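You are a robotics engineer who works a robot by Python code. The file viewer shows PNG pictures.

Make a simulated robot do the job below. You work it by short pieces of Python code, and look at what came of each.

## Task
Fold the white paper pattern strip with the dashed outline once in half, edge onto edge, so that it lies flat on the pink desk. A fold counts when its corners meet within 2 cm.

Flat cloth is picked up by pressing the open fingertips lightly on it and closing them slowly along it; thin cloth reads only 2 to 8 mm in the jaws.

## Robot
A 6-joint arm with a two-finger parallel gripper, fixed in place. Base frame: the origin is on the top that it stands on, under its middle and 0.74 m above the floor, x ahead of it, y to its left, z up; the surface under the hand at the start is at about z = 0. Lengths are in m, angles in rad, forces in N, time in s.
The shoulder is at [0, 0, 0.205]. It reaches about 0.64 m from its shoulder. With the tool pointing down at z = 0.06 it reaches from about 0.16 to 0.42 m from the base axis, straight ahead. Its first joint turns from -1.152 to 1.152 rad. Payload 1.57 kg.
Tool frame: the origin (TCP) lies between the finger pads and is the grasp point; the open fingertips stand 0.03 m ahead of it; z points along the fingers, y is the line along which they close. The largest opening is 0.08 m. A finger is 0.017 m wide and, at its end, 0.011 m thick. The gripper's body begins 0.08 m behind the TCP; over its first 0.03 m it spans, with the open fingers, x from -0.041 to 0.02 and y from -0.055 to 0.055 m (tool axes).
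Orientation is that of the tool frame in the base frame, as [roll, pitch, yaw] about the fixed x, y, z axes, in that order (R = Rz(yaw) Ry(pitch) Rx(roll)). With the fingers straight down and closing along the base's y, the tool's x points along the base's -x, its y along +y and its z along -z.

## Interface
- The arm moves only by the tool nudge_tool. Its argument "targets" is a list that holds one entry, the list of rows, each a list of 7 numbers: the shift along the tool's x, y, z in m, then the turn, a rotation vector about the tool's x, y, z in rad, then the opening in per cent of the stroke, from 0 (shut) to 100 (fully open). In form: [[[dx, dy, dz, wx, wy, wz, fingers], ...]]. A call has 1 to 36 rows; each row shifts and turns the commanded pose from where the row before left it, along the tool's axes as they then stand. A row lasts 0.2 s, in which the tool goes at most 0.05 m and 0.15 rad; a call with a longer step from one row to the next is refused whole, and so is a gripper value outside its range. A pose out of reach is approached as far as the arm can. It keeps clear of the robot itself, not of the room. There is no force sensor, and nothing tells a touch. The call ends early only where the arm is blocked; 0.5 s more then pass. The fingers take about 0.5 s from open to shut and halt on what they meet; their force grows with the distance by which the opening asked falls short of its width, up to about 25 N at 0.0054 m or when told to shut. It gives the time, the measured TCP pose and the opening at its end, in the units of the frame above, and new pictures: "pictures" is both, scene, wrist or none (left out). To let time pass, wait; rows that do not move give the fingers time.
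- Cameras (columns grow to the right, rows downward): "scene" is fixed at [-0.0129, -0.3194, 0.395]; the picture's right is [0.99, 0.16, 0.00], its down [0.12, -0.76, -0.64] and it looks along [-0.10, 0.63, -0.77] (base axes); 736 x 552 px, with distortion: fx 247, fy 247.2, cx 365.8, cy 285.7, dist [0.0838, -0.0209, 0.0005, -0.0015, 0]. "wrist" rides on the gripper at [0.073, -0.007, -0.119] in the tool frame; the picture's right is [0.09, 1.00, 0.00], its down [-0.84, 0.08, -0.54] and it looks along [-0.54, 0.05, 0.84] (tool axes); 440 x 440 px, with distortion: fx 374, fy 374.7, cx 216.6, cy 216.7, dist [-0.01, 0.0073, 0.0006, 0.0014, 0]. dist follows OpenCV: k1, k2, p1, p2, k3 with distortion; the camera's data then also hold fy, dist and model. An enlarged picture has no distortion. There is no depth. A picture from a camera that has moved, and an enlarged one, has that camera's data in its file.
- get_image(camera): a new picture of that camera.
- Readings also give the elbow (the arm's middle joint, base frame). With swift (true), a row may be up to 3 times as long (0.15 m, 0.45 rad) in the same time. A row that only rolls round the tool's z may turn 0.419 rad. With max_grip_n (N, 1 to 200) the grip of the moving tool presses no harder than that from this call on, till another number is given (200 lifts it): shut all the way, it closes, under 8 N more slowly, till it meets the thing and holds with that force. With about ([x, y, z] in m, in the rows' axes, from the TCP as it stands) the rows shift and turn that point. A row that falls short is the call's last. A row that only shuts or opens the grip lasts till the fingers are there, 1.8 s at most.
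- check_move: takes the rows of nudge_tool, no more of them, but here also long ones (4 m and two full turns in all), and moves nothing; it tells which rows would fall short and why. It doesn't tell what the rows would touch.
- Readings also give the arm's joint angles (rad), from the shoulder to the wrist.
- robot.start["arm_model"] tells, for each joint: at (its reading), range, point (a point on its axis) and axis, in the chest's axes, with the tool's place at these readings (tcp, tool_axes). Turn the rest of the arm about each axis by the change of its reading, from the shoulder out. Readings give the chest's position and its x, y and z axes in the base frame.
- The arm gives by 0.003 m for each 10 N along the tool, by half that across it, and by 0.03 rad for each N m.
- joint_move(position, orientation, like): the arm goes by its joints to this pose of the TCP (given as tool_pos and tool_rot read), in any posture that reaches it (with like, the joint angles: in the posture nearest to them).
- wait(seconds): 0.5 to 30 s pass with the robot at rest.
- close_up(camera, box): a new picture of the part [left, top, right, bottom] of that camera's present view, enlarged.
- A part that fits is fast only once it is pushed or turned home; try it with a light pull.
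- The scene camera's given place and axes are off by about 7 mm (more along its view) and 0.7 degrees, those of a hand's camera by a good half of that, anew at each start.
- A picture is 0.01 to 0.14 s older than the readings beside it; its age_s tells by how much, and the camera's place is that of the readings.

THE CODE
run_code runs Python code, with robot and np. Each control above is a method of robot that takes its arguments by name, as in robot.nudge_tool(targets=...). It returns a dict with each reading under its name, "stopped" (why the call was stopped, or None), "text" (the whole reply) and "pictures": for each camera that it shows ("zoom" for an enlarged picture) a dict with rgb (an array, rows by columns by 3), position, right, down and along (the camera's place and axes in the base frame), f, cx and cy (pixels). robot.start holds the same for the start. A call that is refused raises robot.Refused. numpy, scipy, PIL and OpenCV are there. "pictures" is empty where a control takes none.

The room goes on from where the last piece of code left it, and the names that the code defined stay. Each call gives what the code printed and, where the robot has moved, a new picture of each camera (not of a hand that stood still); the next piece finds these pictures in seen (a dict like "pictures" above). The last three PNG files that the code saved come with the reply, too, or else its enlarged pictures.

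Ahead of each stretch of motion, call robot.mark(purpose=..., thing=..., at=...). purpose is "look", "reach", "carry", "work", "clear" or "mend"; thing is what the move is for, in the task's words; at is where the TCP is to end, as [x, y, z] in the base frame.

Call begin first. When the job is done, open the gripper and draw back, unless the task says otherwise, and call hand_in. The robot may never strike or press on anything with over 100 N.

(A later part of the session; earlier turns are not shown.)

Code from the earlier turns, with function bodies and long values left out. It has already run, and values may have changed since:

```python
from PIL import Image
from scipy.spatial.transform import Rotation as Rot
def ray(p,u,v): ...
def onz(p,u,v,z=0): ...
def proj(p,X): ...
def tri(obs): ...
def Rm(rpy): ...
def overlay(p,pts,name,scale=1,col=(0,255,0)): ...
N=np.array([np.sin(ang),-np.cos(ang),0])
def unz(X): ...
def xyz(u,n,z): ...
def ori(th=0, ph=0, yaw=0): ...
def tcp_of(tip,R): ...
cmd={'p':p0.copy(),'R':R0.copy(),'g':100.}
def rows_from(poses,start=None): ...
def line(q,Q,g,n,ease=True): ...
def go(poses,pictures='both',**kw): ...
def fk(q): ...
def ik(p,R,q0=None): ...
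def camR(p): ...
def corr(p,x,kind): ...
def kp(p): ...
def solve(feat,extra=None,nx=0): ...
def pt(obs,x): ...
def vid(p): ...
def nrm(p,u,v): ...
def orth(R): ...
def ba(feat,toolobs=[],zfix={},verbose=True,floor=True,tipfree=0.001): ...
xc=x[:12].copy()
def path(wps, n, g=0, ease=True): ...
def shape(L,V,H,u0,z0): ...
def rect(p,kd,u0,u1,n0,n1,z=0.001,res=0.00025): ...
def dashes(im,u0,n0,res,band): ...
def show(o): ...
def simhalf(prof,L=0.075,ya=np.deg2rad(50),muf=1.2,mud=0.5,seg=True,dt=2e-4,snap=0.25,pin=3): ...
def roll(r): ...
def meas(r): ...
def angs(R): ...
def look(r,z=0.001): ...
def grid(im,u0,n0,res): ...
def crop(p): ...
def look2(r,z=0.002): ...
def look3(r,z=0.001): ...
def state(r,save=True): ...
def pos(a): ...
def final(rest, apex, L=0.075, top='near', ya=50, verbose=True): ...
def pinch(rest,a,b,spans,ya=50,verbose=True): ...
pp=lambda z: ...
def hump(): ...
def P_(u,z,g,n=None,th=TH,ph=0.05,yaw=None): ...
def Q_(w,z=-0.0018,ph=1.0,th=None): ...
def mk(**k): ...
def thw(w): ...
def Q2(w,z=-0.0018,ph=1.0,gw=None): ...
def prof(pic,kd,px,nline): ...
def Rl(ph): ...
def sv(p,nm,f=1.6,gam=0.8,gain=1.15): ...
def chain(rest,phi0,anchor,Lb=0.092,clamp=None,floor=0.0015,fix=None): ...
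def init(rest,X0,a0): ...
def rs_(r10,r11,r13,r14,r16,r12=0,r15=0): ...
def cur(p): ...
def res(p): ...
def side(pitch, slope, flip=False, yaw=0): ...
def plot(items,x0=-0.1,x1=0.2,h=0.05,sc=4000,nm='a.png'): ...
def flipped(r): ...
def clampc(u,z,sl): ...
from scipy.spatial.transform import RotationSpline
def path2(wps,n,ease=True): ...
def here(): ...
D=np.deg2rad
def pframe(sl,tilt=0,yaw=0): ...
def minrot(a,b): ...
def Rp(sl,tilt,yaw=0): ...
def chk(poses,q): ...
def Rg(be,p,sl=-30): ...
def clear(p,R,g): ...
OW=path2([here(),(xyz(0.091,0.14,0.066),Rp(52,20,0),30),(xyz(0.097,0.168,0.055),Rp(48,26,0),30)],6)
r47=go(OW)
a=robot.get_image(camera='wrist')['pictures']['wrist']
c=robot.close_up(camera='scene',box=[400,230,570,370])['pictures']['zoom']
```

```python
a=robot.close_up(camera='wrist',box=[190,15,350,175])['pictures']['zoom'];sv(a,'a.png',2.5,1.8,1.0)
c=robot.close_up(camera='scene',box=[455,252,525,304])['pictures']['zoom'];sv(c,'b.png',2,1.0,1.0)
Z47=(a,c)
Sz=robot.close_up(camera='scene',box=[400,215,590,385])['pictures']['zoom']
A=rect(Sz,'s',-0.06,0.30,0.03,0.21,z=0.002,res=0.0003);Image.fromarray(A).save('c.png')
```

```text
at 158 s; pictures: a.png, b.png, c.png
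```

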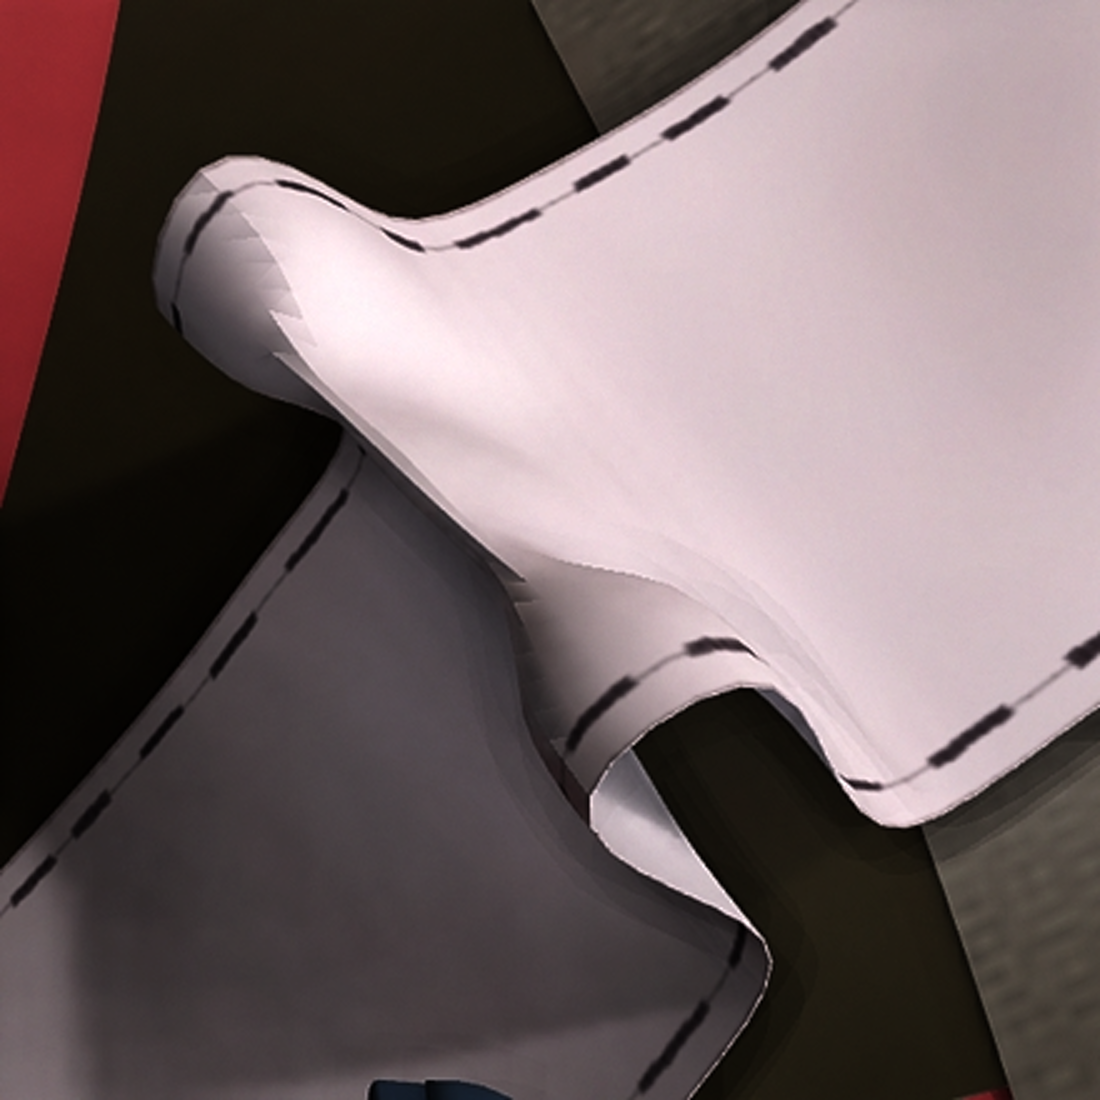

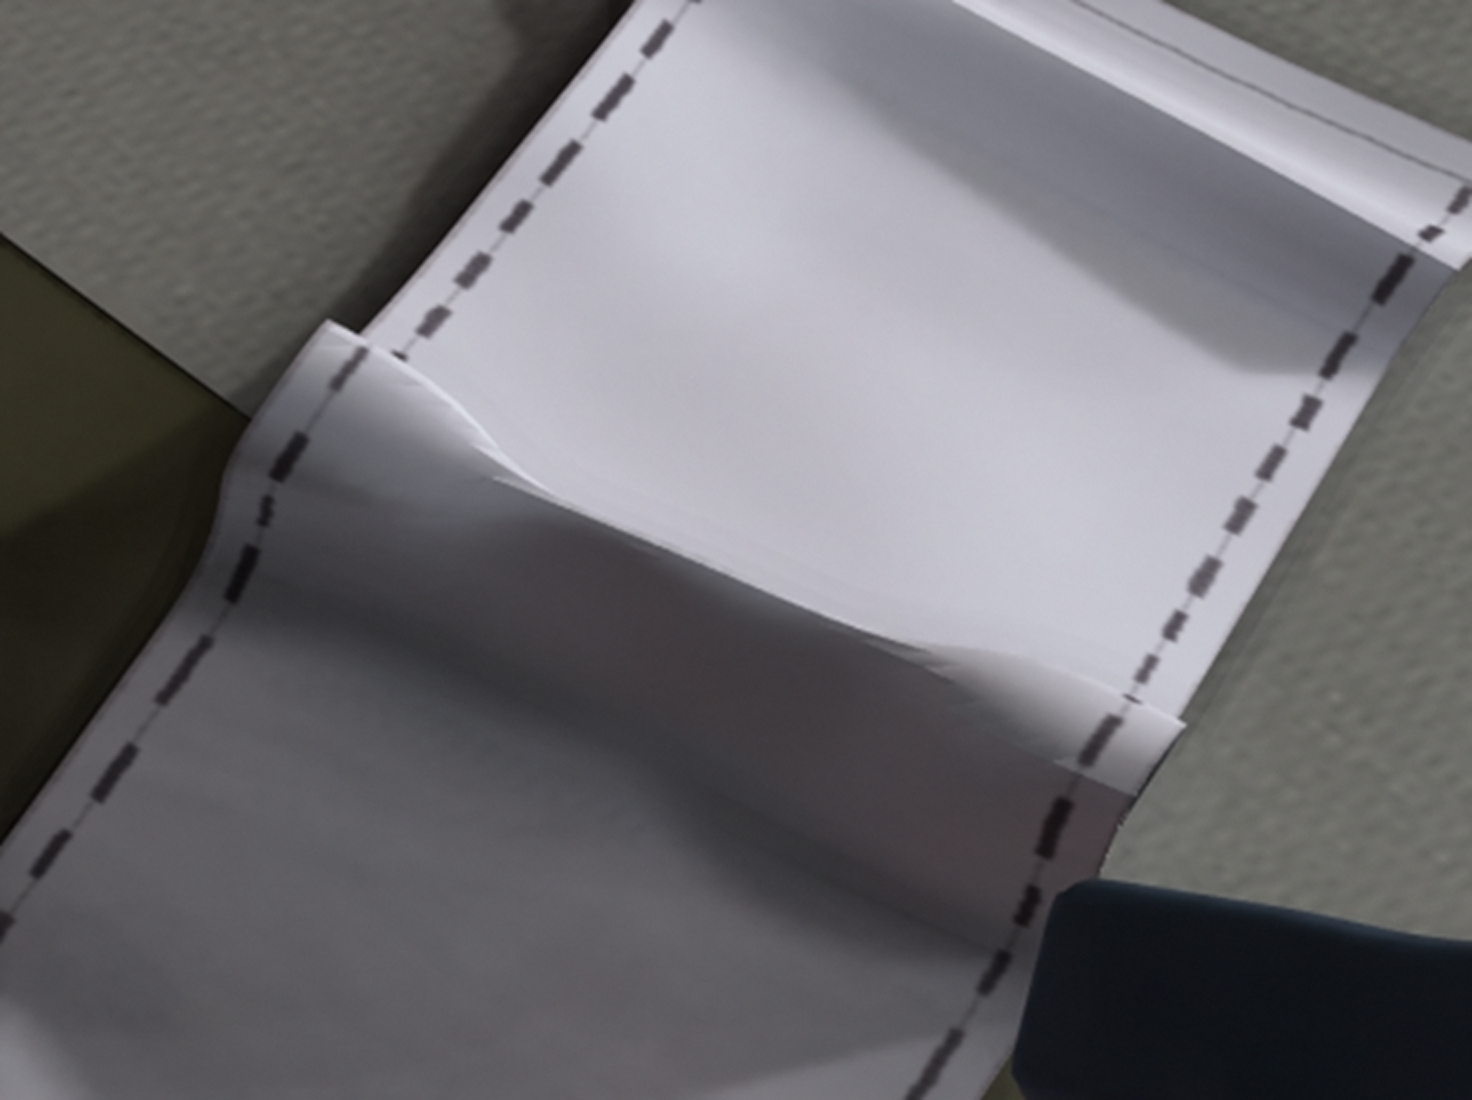

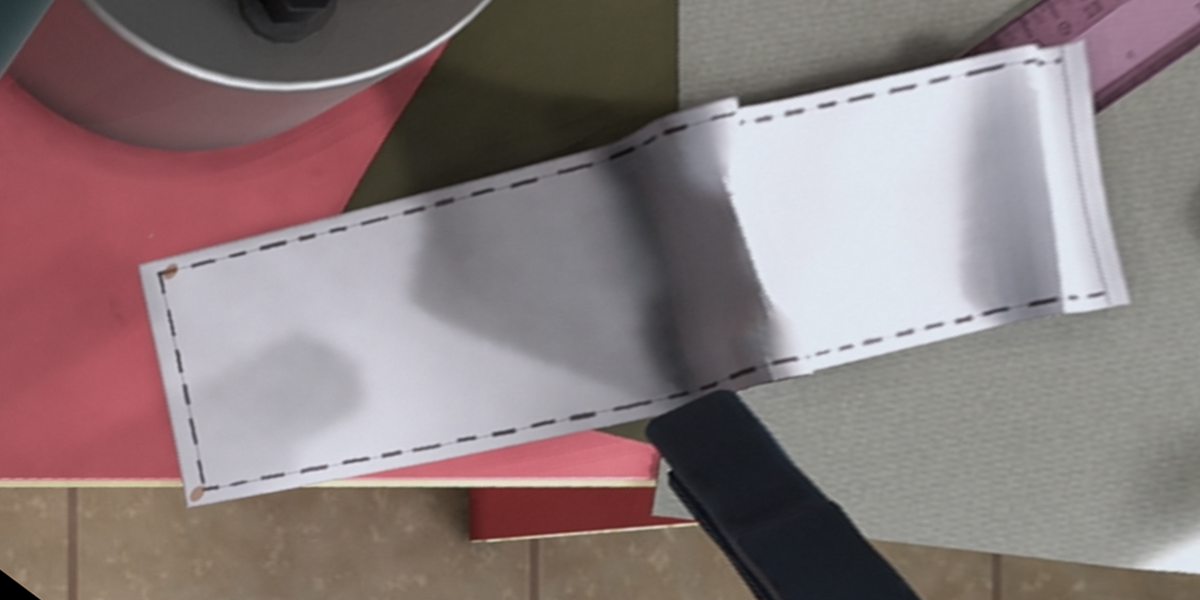

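```python
a,c=Z47;aw=corr(a,xc,'w');cs=corr(c,xc,'s');T={}
for nm,pw,ps in (('L15',(207,220),(350,368)),('L14',(177,318),(289,457)),('R15',(600,714),(1100,740)),('cr-',(274,354),(495,479)),('cr+',(525,580),(925,650)),('R12',(738,945),(995,973)),('R11',(673,1047),(935,1068)),('L11',(318,530),(184,670)),('L10',(233,645),(115,773))):
    X,e=tri([(aw,pw[0]/2.5,pw[1]/2.5),(cs,ps[0]/2,ps[1]/2)]);T[nm]=unz(X);print(nm,unz(X).round(4),np.round(e,4))
for nm,pw in (('far valley -n',(425,248)),('far valley +n',(880,787)),('edge v -n',(410,218)),('edge v +n',(900,826)),('near edge v +n',(772,965))):
    o,d=ray(aw,pw[0]/2.5,pw[1]/2.5)
    print(nm,[unz(o+d*(z-o[2])/d[2]).round(4) for z in (0.004,0.008,0.012)])
```

```text
L15 [0.1191 0.0792 0.0408] [0.0015 0.0015]
L14 [0.1119 0.0803 0.0351] [0.0019 0.0019]
R15 [0.1326 0.1459 0.0434] [0.0014 0.0014]
cr- [0.1198 0.0951 0.0395] [0.0015 0.0015]
cr+ [0.1313 0.1306 0.0415] [0.0014 0.0014]
R12 [0.1302 0.1503 0.0165] [0.0013 0.0013]
R11 [0.1216 0.1524 0.0116] [0.0014 0.0014]
L11 [0.1089 0.0814 0.007 ] [0.0014 0.0014]
L10 [0.0962 0.0847 0.0043] [0.0014 0.0014]
far valley -n [array([0.1284, 0.0544, 0.004 ]), array([0.129 , 0.0588, 0.008 ]), array([0.1297, 0.0632, 0.012 ])]
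far valley +n [array([0.1436, 0.1348, 0.004 ]), array([0.144 , 0.1375, 0.008 ]), array([0.1443, 0.1401, 0.012 ])]
edge v -n [array([0.1282, 0.0498, 0.004 ]), array([0.1289, 0.0543, 0.008 ]), array([0.1296, 0.0588, 0.012 ])]
edge v +n [array([0.1437, 0.139 , 0.004 ]), array([0.144 , 0.1415, 0.008 ]), array([0.1443, 0.1441, 0.012 ])]
near edge v +n [array([0.1302, 0.1443, 0.004 ]), array([0.1308, 0.1467, 0.008 ]), array([0.1314, 0.1492, 0.012 ])]
at 158 s; pictures: none, as the robot has not moved
```

```python
RT=ori(2,4,12.5);h=here()
Rmid=RotationSpline([0,1],Rot.from_matrix([h[1],RT]))(0.5).as_matrix()
TP=[(p,R,45) for p,R,g in path2([h,(xyz(0.112,0.145,0.074),Rmid,45),(xyz(0.126,0.112,0.05),RT,45)],14)]
q=np.array(r47['joint angles'])
for p,R,g in TP:
    q=ik(p,R,q);print(unz(p+0.03*R[:,2]).round(3),'q',q.round(2),'low finger z %.3f'%min((p+0.03*R[:,2]+s*0.029*R[:,1]+t*0.0085*R[:,0])[2] for s in(-1,1) for t in(-1,1)))
print(np.linalg.norm(np.array(rows_from(TP))[:,3:6],axis=1).max())
Pd=(tcp_of(xyz(0.129,0.112,0.015),RT),RT,45);print(ik(Pd[0],RT,q).round(3))
ck=robot.check_move(targets=[rows_from(TP+[Pd])])['text'];print(ck)
```

```text
[0.098 0.166 0.058] q [ 0.35  1.1  -0.    1.02  0.26  1.96  1.04] low finger z 0.037
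[0.1   0.164 0.062] q [ 0.32  1.02 -0.    1.12  0.25  1.89  0.99] low finger z 0.042
[0.102 0.161 0.066] q [ 0.29  0.92 -0.    1.23  0.23  1.8   0.94] low finger z 0.047
[0.105 0.157 0.069] q [ 0.26  0.82 -0.    1.35  0.22  1.71  0.89] low finger z 0.053
[0.107 0.153 0.072] q [ 0.22  0.71 -0.    1.47  0.2   1.61  0.84] low finger z 0.058
[0.11  0.149 0.074] q [ 0.18  0.61 -0.    1.6   0.19  1.5   0.79] low finger z 0.061
[0.113 0.144 0.074] q [ 0.13  0.5  -0.    1.72  0.18  1.39  0.75] low finger z 0.064
[0.115 0.139 0.073] q [ 0.09  0.4  -0.    1.85  0.17  1.28  0.72] low finger z 0.065
[0.118 0.134 0.071] q [ 0.04  0.31 -0.    1.97  0.16  1.17  0.69] low finger z 0.065
[0.12  0.128 0.067] q [-0.01  0.22 -0.    2.09  0.16  1.05  0.67] low finger z 0.064
[0.122 0.124 0.063] q [-0.06  0.15 -0.    2.2   0.15  0.94  0.65] low finger z 0.061
[0.124 0.119 0.058] q [-0.11  0.09 -0.    2.29  0.14  0.84  0.65] low finger z 0.056
[0.125 0.115 0.054] q [-0.16  0.04 -0.    2.38  0.13  0.74  0.65] low finger z 0.052
[0.126 0.112 0.05 ] q [-0.19  0.01 -0.    2.45  0.12  0.67  0.66] low finger z 0.048
0.11839389195752491
[-0.203  0.176  0.     2.501  0.173  0.447  0.609]
every row is in reach
at 158 s; pictures: scene, wrist
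```

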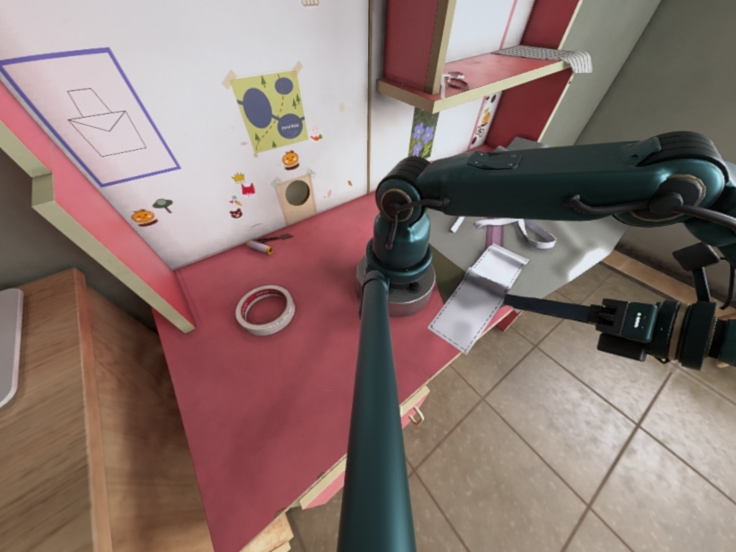

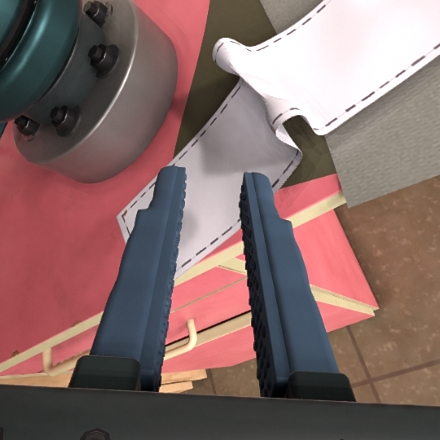

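```python
robot.mark(purpose='reach',thing='white paper pattern strip',at=list(map(float,Pd[0])))
r48=go(TP)
a=robot.close_up(camera='wrist',box=[140,60,300,260])['pictures']['zoom'];sv(a,'a.png',2.5,1.8,1.0)
c=robot.close_up(camera='scene',box=[455,250,530,306])['pictures']['zoom'];sv(c,'b.png',2,1.0,1.0)
Z48=(a,c)
```

```text
t 161.6 stopped None w 0.0355 q [-0.187, 0.003, 0.0, 2.445, 0.127, 0.677, 0.648]
 tip unz [0.1257 0.1121 0.0509] err [-0.0003  0.0002  0.0009] rot err [-0.0016  0.0034 -0.0027]
at 162 s; pictures: scene, wrist, a.png, b.png
```

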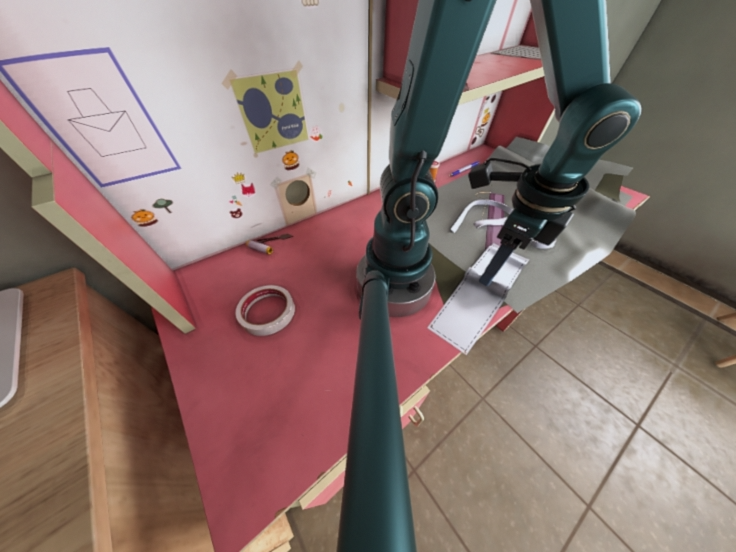

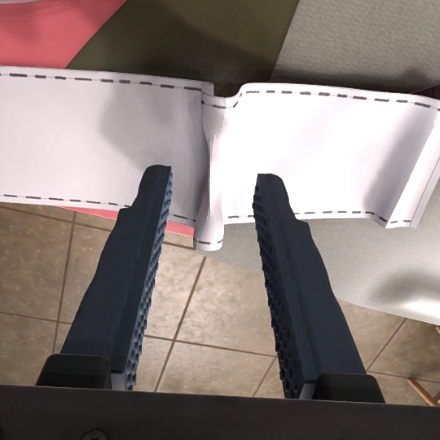

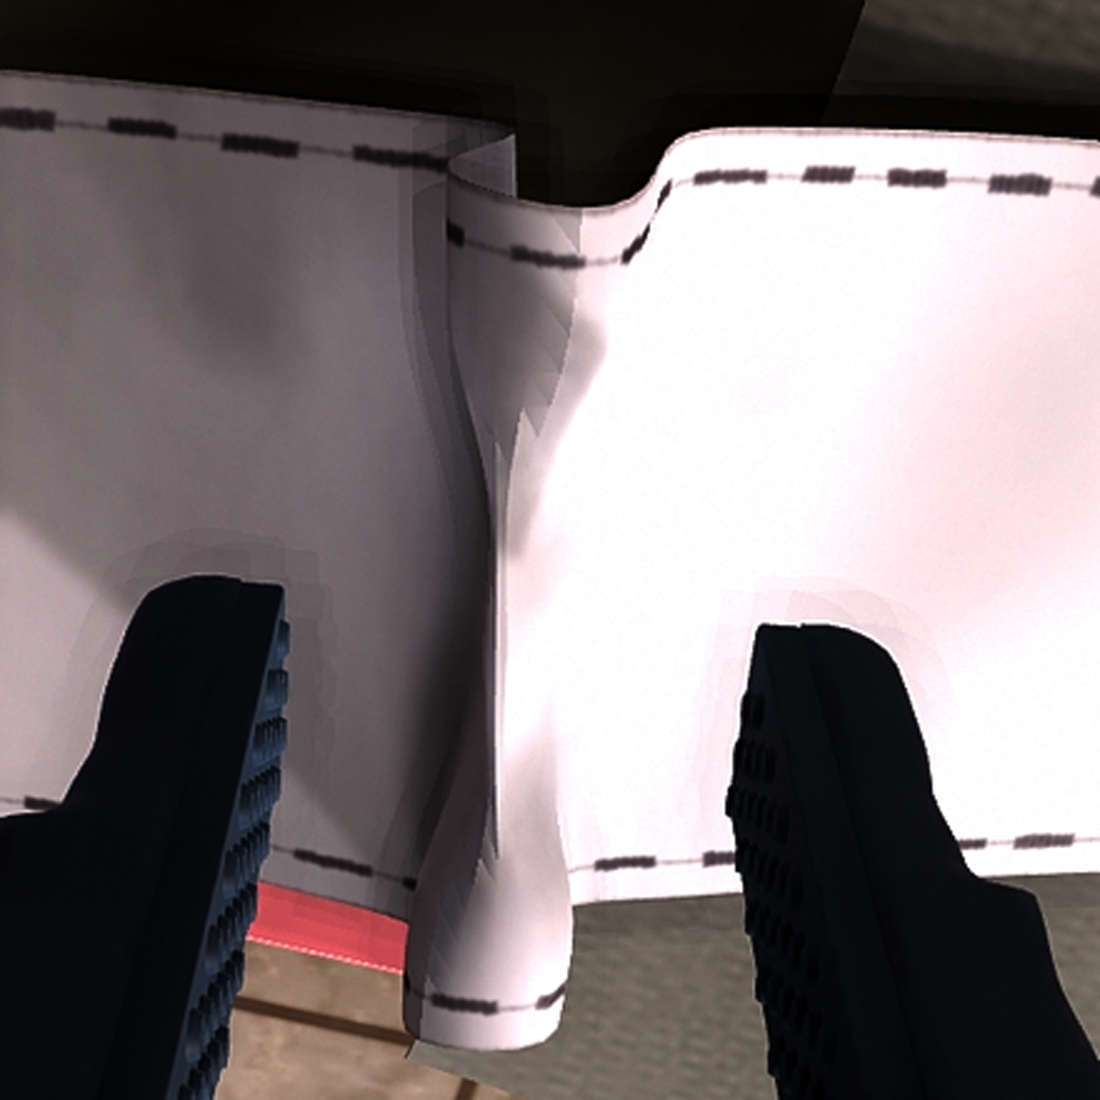

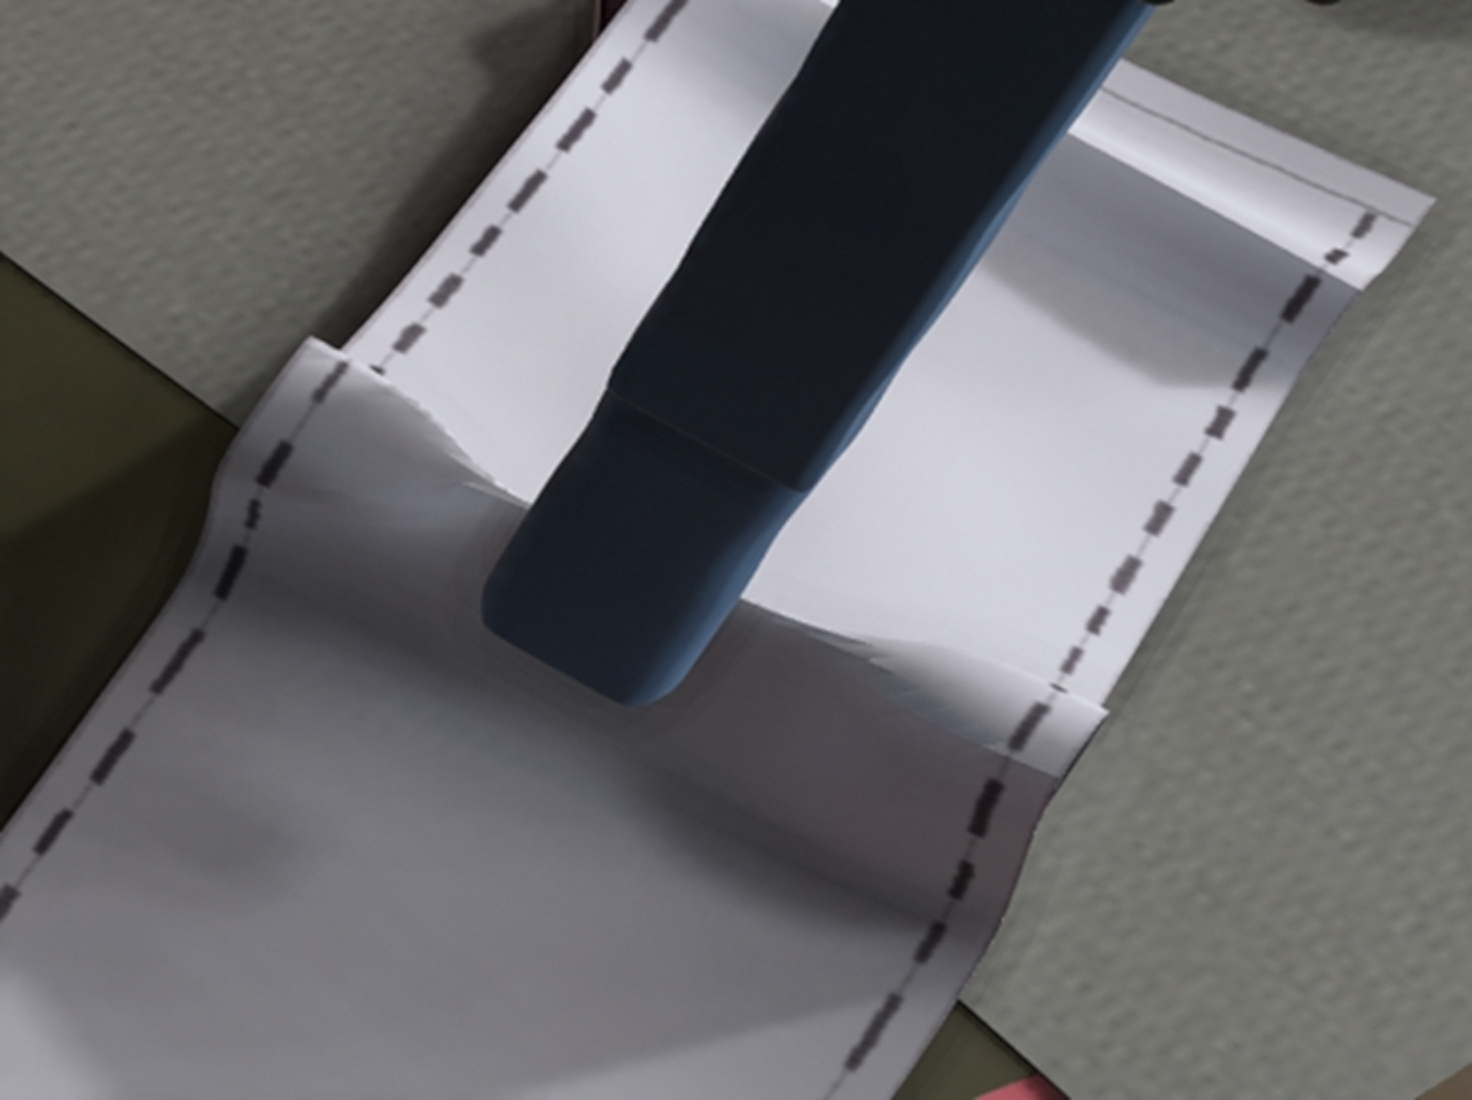

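```python
a,c=Z48;aw=corr(a,xc,'w');cs=corr(c,xc,'s');a7=corr(Z47[0],xc,'w');T={}
for nm,pw,ps,p7 in (('L15',(548,258),(330,382),(207,220)),('R15',(465,1003),(1028,728),(600,714)),('cr-',(499,450),(465,483),(274,354)),('cr+',(497,855),(865,643),(525,580)),('L11',(403,158),(178,660),(318,530)),('L10',(260,146),(112,757),(233,645)),('R11',(335,861),(873,1032),(673,1047)),('L18',(730,177),None,(498,230)),('L17',(663,197),None,(403,240)),('L16',(636,248),None,(312,192)),('R18',(625,862),None,(972,737))):
    ob=[(aw,pw[0]/2.5,pw[1]/2.5),(a7,p7[0]/2.5,p7[1]/2.5)]
    X2,e2=tri(ob);s=f'{nm} ww {unz(X2).round(4)} {e2[0]*1e3:.1f}'
    if ps: X,e=tri([ob[0],(cs,ps[0]/2,ps[1]/2)]);s+=f'  ws {unz(X).round(4)} {e[0]*1e3:.1f}'
    print(s)
for nm,pw in (('near valley -n edge',(514,135)),('far valley -n edge',(680,140))):
    o,d=ray(aw,pw[0]/2.5,pw[1]/2.5)
    print(nm,[unz(o+d*(z-o[2])/d[2]).round(4) for z in (0.008,0.012,0.016)])
p_,R_=meas(r48);print(unz(p_+0.03*R_[:,2]),angs(R_))
```

```text
L15 ww [0.1195 0.0784 0.0418] 0.2  ws [0.1199 0.0793 0.0382] 0.1
R15 ww [0.1328 0.1447 0.0439] 0.3  ws [0.1332 0.1466 0.0413] 0.2
cr- ww [0.1204 0.0944 0.0407] 0.1  ws [0.1209 0.0954 0.0372] 0.1
cr+ ww [0.1314 0.1297 0.0423] 0.4  ws [0.1317 0.1312 0.0398] 0.1
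L11 ww [0.1094 0.0808 0.0082] 0.1  ws [0.1097 0.0817 0.005 ] 0.2
L10 ww [0.0969 0.0841 0.0056] 0.1  ws [0.0969 0.085  0.0019] 0.1
R11 ww [0.1218 0.1512 0.012 ] 0.2  ws [0.1223 0.153  0.0094] 0.3
L18 ww [0.1367 0.0725 0.017 ] 0.3
L17 ww [0.1301 0.0745 0.0243] 0.3
L16 ww [0.127  0.0768 0.0362] 0.3
R18 ww [0.1514 0.1421 0.0142] 0.5
near valley -n edge [array([0.1183, 0.0761, 0.008 ]), array([0.1178, 0.0755, 0.012 ]), array([0.1173, 0.0748, 0.016 ])]
far valley -n edge [array([0.1329, 0.0722, 0.008 ]), array([0.1321, 0.0716, 0.012 ]), array([0.1313, 0.071 , 0.016 ])]
[0.1254 0.1112 0.051 ] [ 2.226   4.1406 12.5606]
at 162 s; pictures: none, as the robot has not moved
```

```python
for r11 in (-45,-38,-30,-10):
    X=flipped(rs_(-4,r11,73,97,-47));print(r11,((X[0]-X[-1])*1e3).round(1),'hmax %.0f'%(X[:,1].max()*1e3))
def Ry(lean,yaw,th=0): return Rot.from_rotvec(N*D(-lean)).as_matrix()@ori(th,0,yaw)
RT2=ori(2,4,12.5);tG=xyz(0.129,0.1118,0.015)
DN=path2([here(),(tG,RT2,45)],4)
pg=DN[-1][0]
SH=[(pg,RT2,28),(pg,RT2,12),(pg,RT2,0),(pg,RT2,0)]
YWp=[(tG,RT2,0),(xyz(0.130,0.116,0.07),Ry(-2,12.5,2),0),(xyz(0.132,0.124,0.128),Ry(1,22,1),0),(xyz(0.13,0.13,0.16),Ry(10,75),0),(xyz(0.105,0.13,0.172),Ry(32,135),0),(xyz(0.055,0.127,0.17),Ry(58,172),0),(xyz(0.015,0.125,0.162),Ry(72,180),0)]
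YP=path2(YWp,42)
q=np.array(r48['joint angles'])
for i,(p,R,g) in enumerate(YP):
    q=ik(p,R,q)
    if i%2: print(i,unz(p+0.03*R[:,2]).round(3),'q',q.round(2),'cam',unz(p+R@np.array([0.073,-0.007,-0.119])).round(3))
print(np.linalg.norm(np.array(rows_from(DN+SH+YP))[:,3:6],axis=1).round(3))
print(robot.check_move(targets=[rows_from((DN+SH+YP)[::2]+YP[-1:])])['text'])
```

```text
-45 [ 7.7 19.1] hmax 26
-38 [7.4 7.4] hmax 16
-30 [7.5 0. ] hmax 14
-10 [6.6 0.5] hmax 16
1 [0.129 0.113 0.033] q [-0.22  0.09 -0.    2.47  0.12  0.56  0.68] cam [0.099 0.05  0.183]
3 [0.13  0.114 0.053] q [-0.23  0.02 -0.    2.42  0.08  0.7   0.73] cam [0.101 0.05  0.204]
5 [0.13  0.117 0.075] q [-0.24 -0.04 -0.    2.35  0.05  0.84  0.76] cam [0.104 0.052 0.226]
7 [0.131 0.12  0.1  ] q [-0.25 -0.09 -0.    2.25  0.03  0.99  0.75] cam [0.105 0.055 0.25 ]
9 [0.132 0.123 0.122] q [-0.25 -0.11 -0.    2.14  0.01  1.13  0.69] cam [0.103 0.059 0.273]
11 [0.132 0.125 0.135] q [-0.27 -0.1  -0.    2.08 -0.01  1.21  0.57] cam [0.098 0.065 0.286]
13 [0.132 0.127 0.145] q [-0.29 -0.09 -0.    2.02 -0.03  1.28  0.39] cam [0.09  0.076 0.298]
15 [0.131 0.128 0.153] q [-0.31 -0.07 -0.    1.96 -0.05  1.35  0.15] cam [0.084 0.091 0.308]
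17 [0.13  0.13  0.159] q [-0.33 -0.03 -0.    1.9  -0.07  1.41 -0.11] cam [0.084 0.112 0.317]
19 [0.128 0.131 0.163] q [-0.35  0.02 -0.    1.84 -0.1   1.48 -0.36] cam [0.09  0.134 0.325]
21 [0.123 0.131 0.167] q [-0.37  0.08 -0.    1.79 -0.12  1.56 -0.61] cam [0.102 0.153 0.33 ]
23 [0.116 0.131 0.17 ] q [-0.4   0.14 -0.    1.75 -0.15  1.64 -0.83] cam [0.118 0.17  0.332]
25 [0.108 0.13  0.172] q [-0.43  0.2  -0.    1.72 -0.18  1.7  -1.04] cam [0.137 0.182 0.327]
27 [0.1   0.13  0.172] q [-0.44  0.27 -0.    1.71 -0.2   1.76 -1.24] cam [0.155 0.192 0.316]
29 [0.089 0.129 0.172] q [-0.46  0.32 -0.    1.72 -0.23  1.8  -1.4 ] cam [0.168 0.198 0.3  ]
31 [0.076 0.128 0.171] q [-0.46  0.37 -0.    1.75 -0.25  1.82 -1.54] cam [0.177 0.2   0.282]
33 [0.064 0.128 0.171] q [-0.47  0.42 -0.    1.8  -0.27  1.84 -1.64] cam [0.18  0.201 0.264]
35 [0.051 0.127 0.17 ] q [-0.47  0.46 -0.    1.85 -0.28  1.84 -1.69] cam [0.179 0.2   0.246]
37 [0.038 0.126 0.167] q [-0.47  0.5  -0.    1.91 -0.3   1.83 -1.72] cam [0.173 0.2   0.23 ]
39 [0.026 0.126 0.165] q [-0.47  0.54 -0.    1.97 -0.31  1.81 -1.74] cam [0.166 0.199 0.214]
41 [0.015 0.125 0.162] q [-0.46  0.57 -0.    2.02 -0.32  1.78 -1.75] cam [0.159 0.198 0.201]
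[0.    0.    0.    0.    0.    0.    0.    0.    0.005 0.006 0.007 0.007
 0.008 0.01  0.016 0.024 0.035 0.048 0.064 0.081 0.098 0.112 0.125 0.134
 0.141 0.145 0.146 0.144 0.142 0.14  0.137 0.134 0.13  0.127 0.123 0.118
 0.113 0.106 0.099 0.091 0.082 0.074 0.066 0.058 0.051 0.047 0.042 0.039
 0.035 0.032]
every row is in reach
at 162 s; pictures: scene, wrist
```

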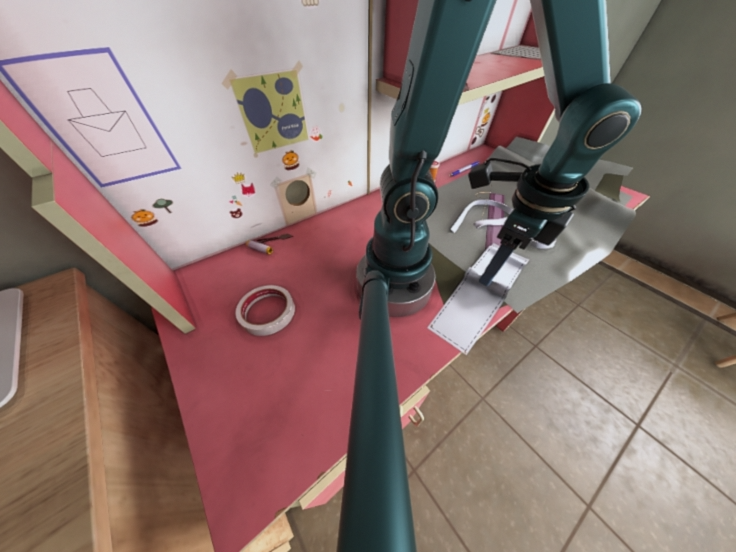

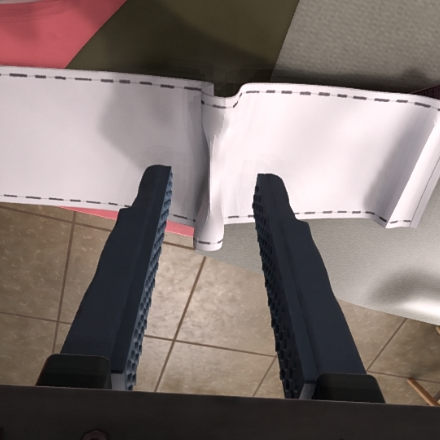

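```python
robot.mark(purpose='reach',thing='white paper pattern strip',at=list(map(float,pg)))
r49=go(DN+SH)
a=robot.close_up(camera='wrist',box=[150,70,280,200])['pictures']['zoom'];sv(a,'a.png',2,1.8,1.0)
c=robot.close_up(camera='scene',box=[455,255,530,311])['pictures']['zoom'];sv(c,'b.png',2,0.9,1.1)
```

```text
t 169.0 stopped None w 0.0019 q [-0.209, 0.169, 0.0, 2.505, 0.162, 0.452, 0.623]
 tip unz [0.1283 0.1118 0.0158] err [-0.0006  0.      0.0008] rot err [ 0.0053  0.0012 -0.0009]
at 169 s; pictures: scene, wrist, a.png, b.png
```

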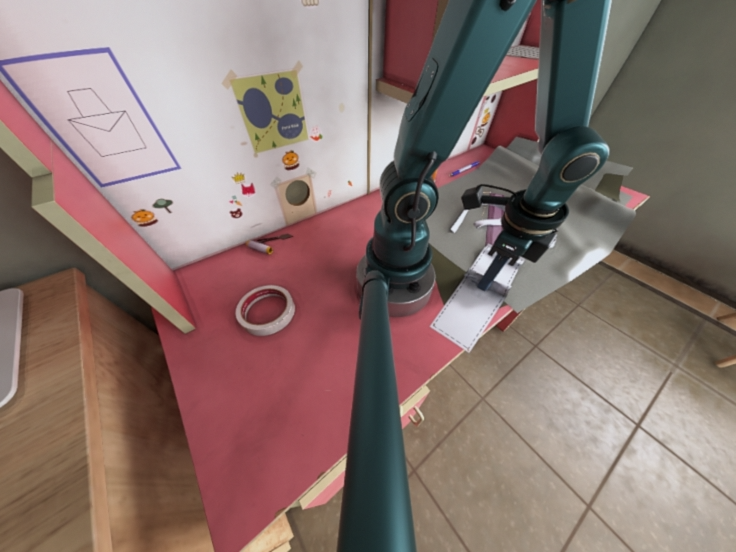

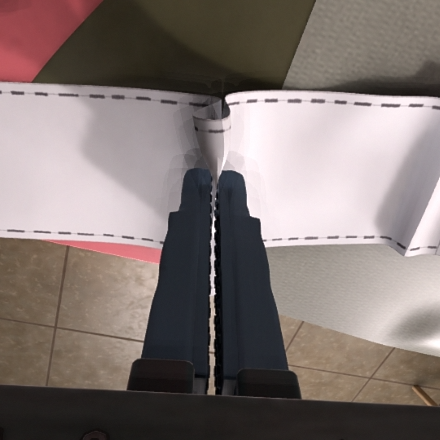

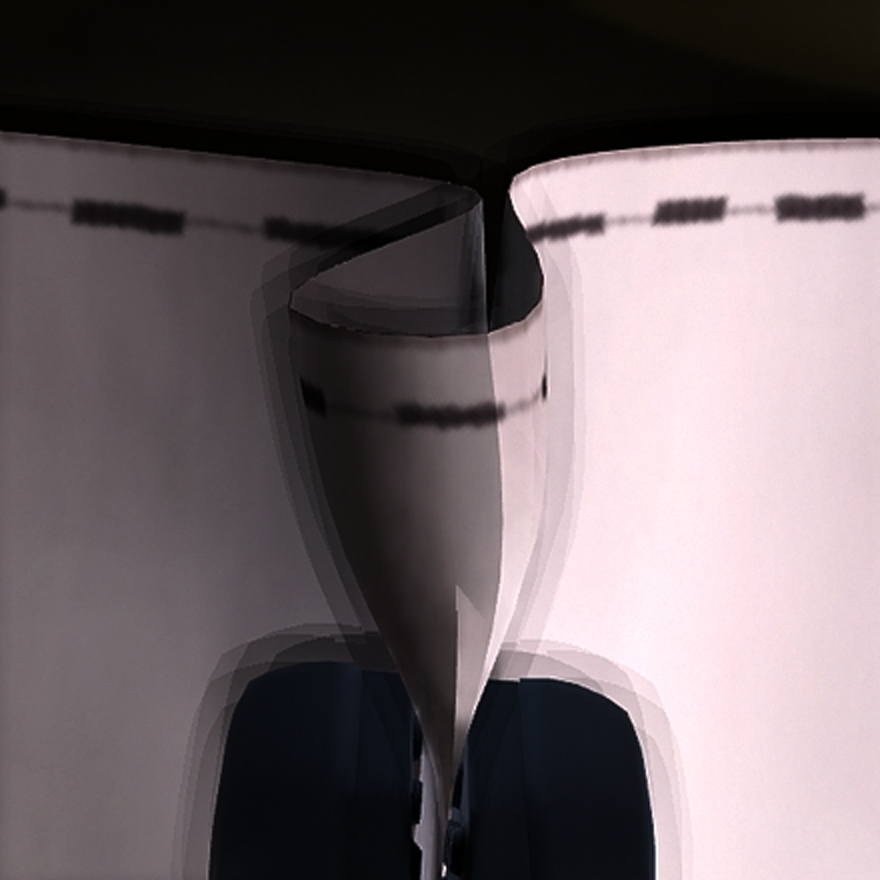

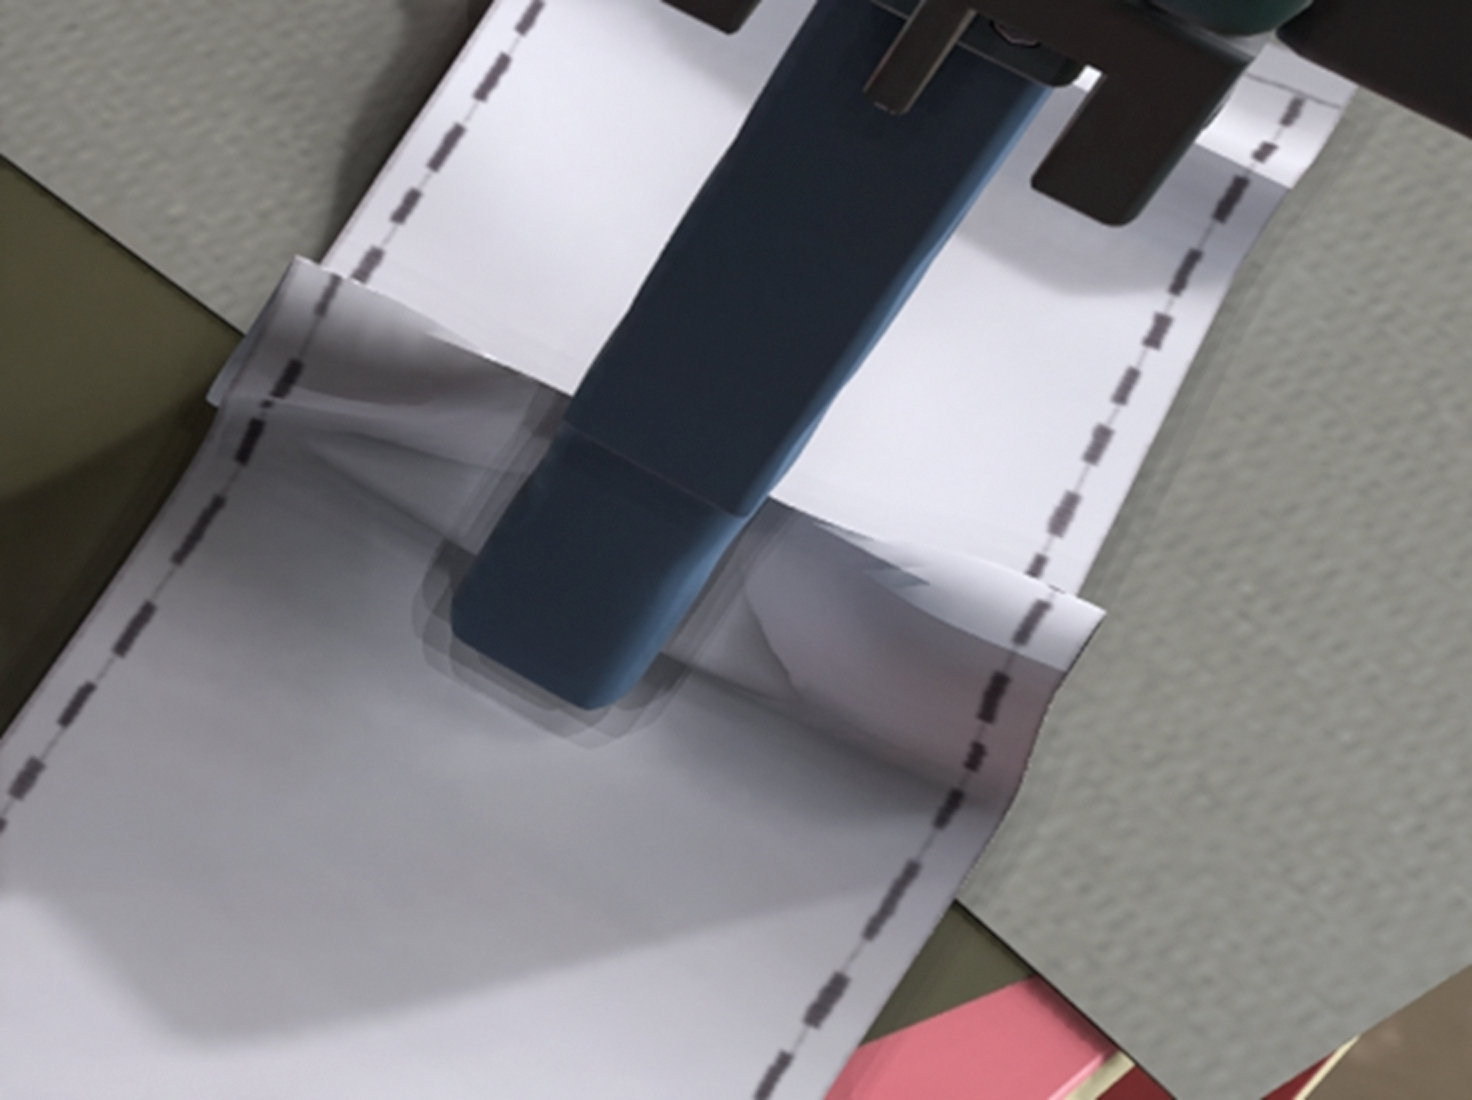

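```python
robot.mark(purpose='carry',thing='white paper pattern strip',at=list(map(float,YP[-1][0])))
r50=go(YP[:10],pictures='scene')
print(r50['width'])
if r50['stopped'] is None and r50['width']>0.001:
    r51=go(YP[10:])
    c=robot.close_up(camera='scene',box=[380,215,580,385])['pictures']['zoom']
```

```text
t 171.6 stopped None w 0.0019 q [-0.253, -0.117, 0.0, 2.15, 0.007, 1.129, 0.696]
 tip unz [0.1316 0.1236 0.1234] err [-0.0004  0.0005  0.0011] rot err [-0.0005 -0.0007  0.0029]
0.0019
t 178.5 stopped None w 0.0019 q [-0.464, 0.565, 0.0, 2.019, -0.318, 1.785, -1.742]
 tip unz [0.0159 0.124  0.1636] err [ 0.0009 -0.001   0.0016] rot err [ 0.001  -0.0008  0.0034]
at 179 s; pictures: scene, wrist, 303_zoom.png
```

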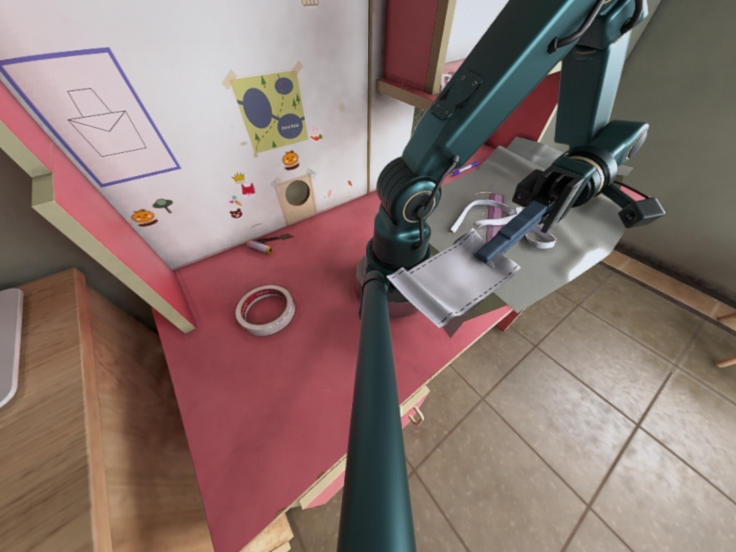

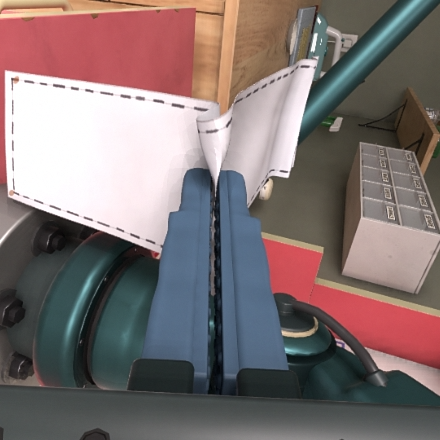

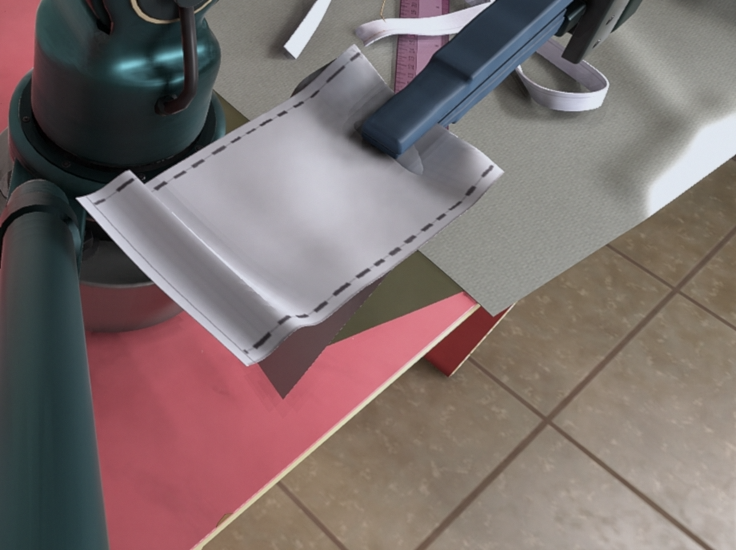

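```python
a=robot.close_up(camera='wrist',box=[0,20,330,260])['pictures']['zoom'];sv(a,'a.png',2.5,1.6,1.0)
c=robot.close_up(camera='scene',box=[385,220,535,345])['pictures']['zoom'];sv(c,'b.png',2,0.9,1.1)
Z51=(a,c)
```

```text
at 179 s; pictures: a.png, b.png
```

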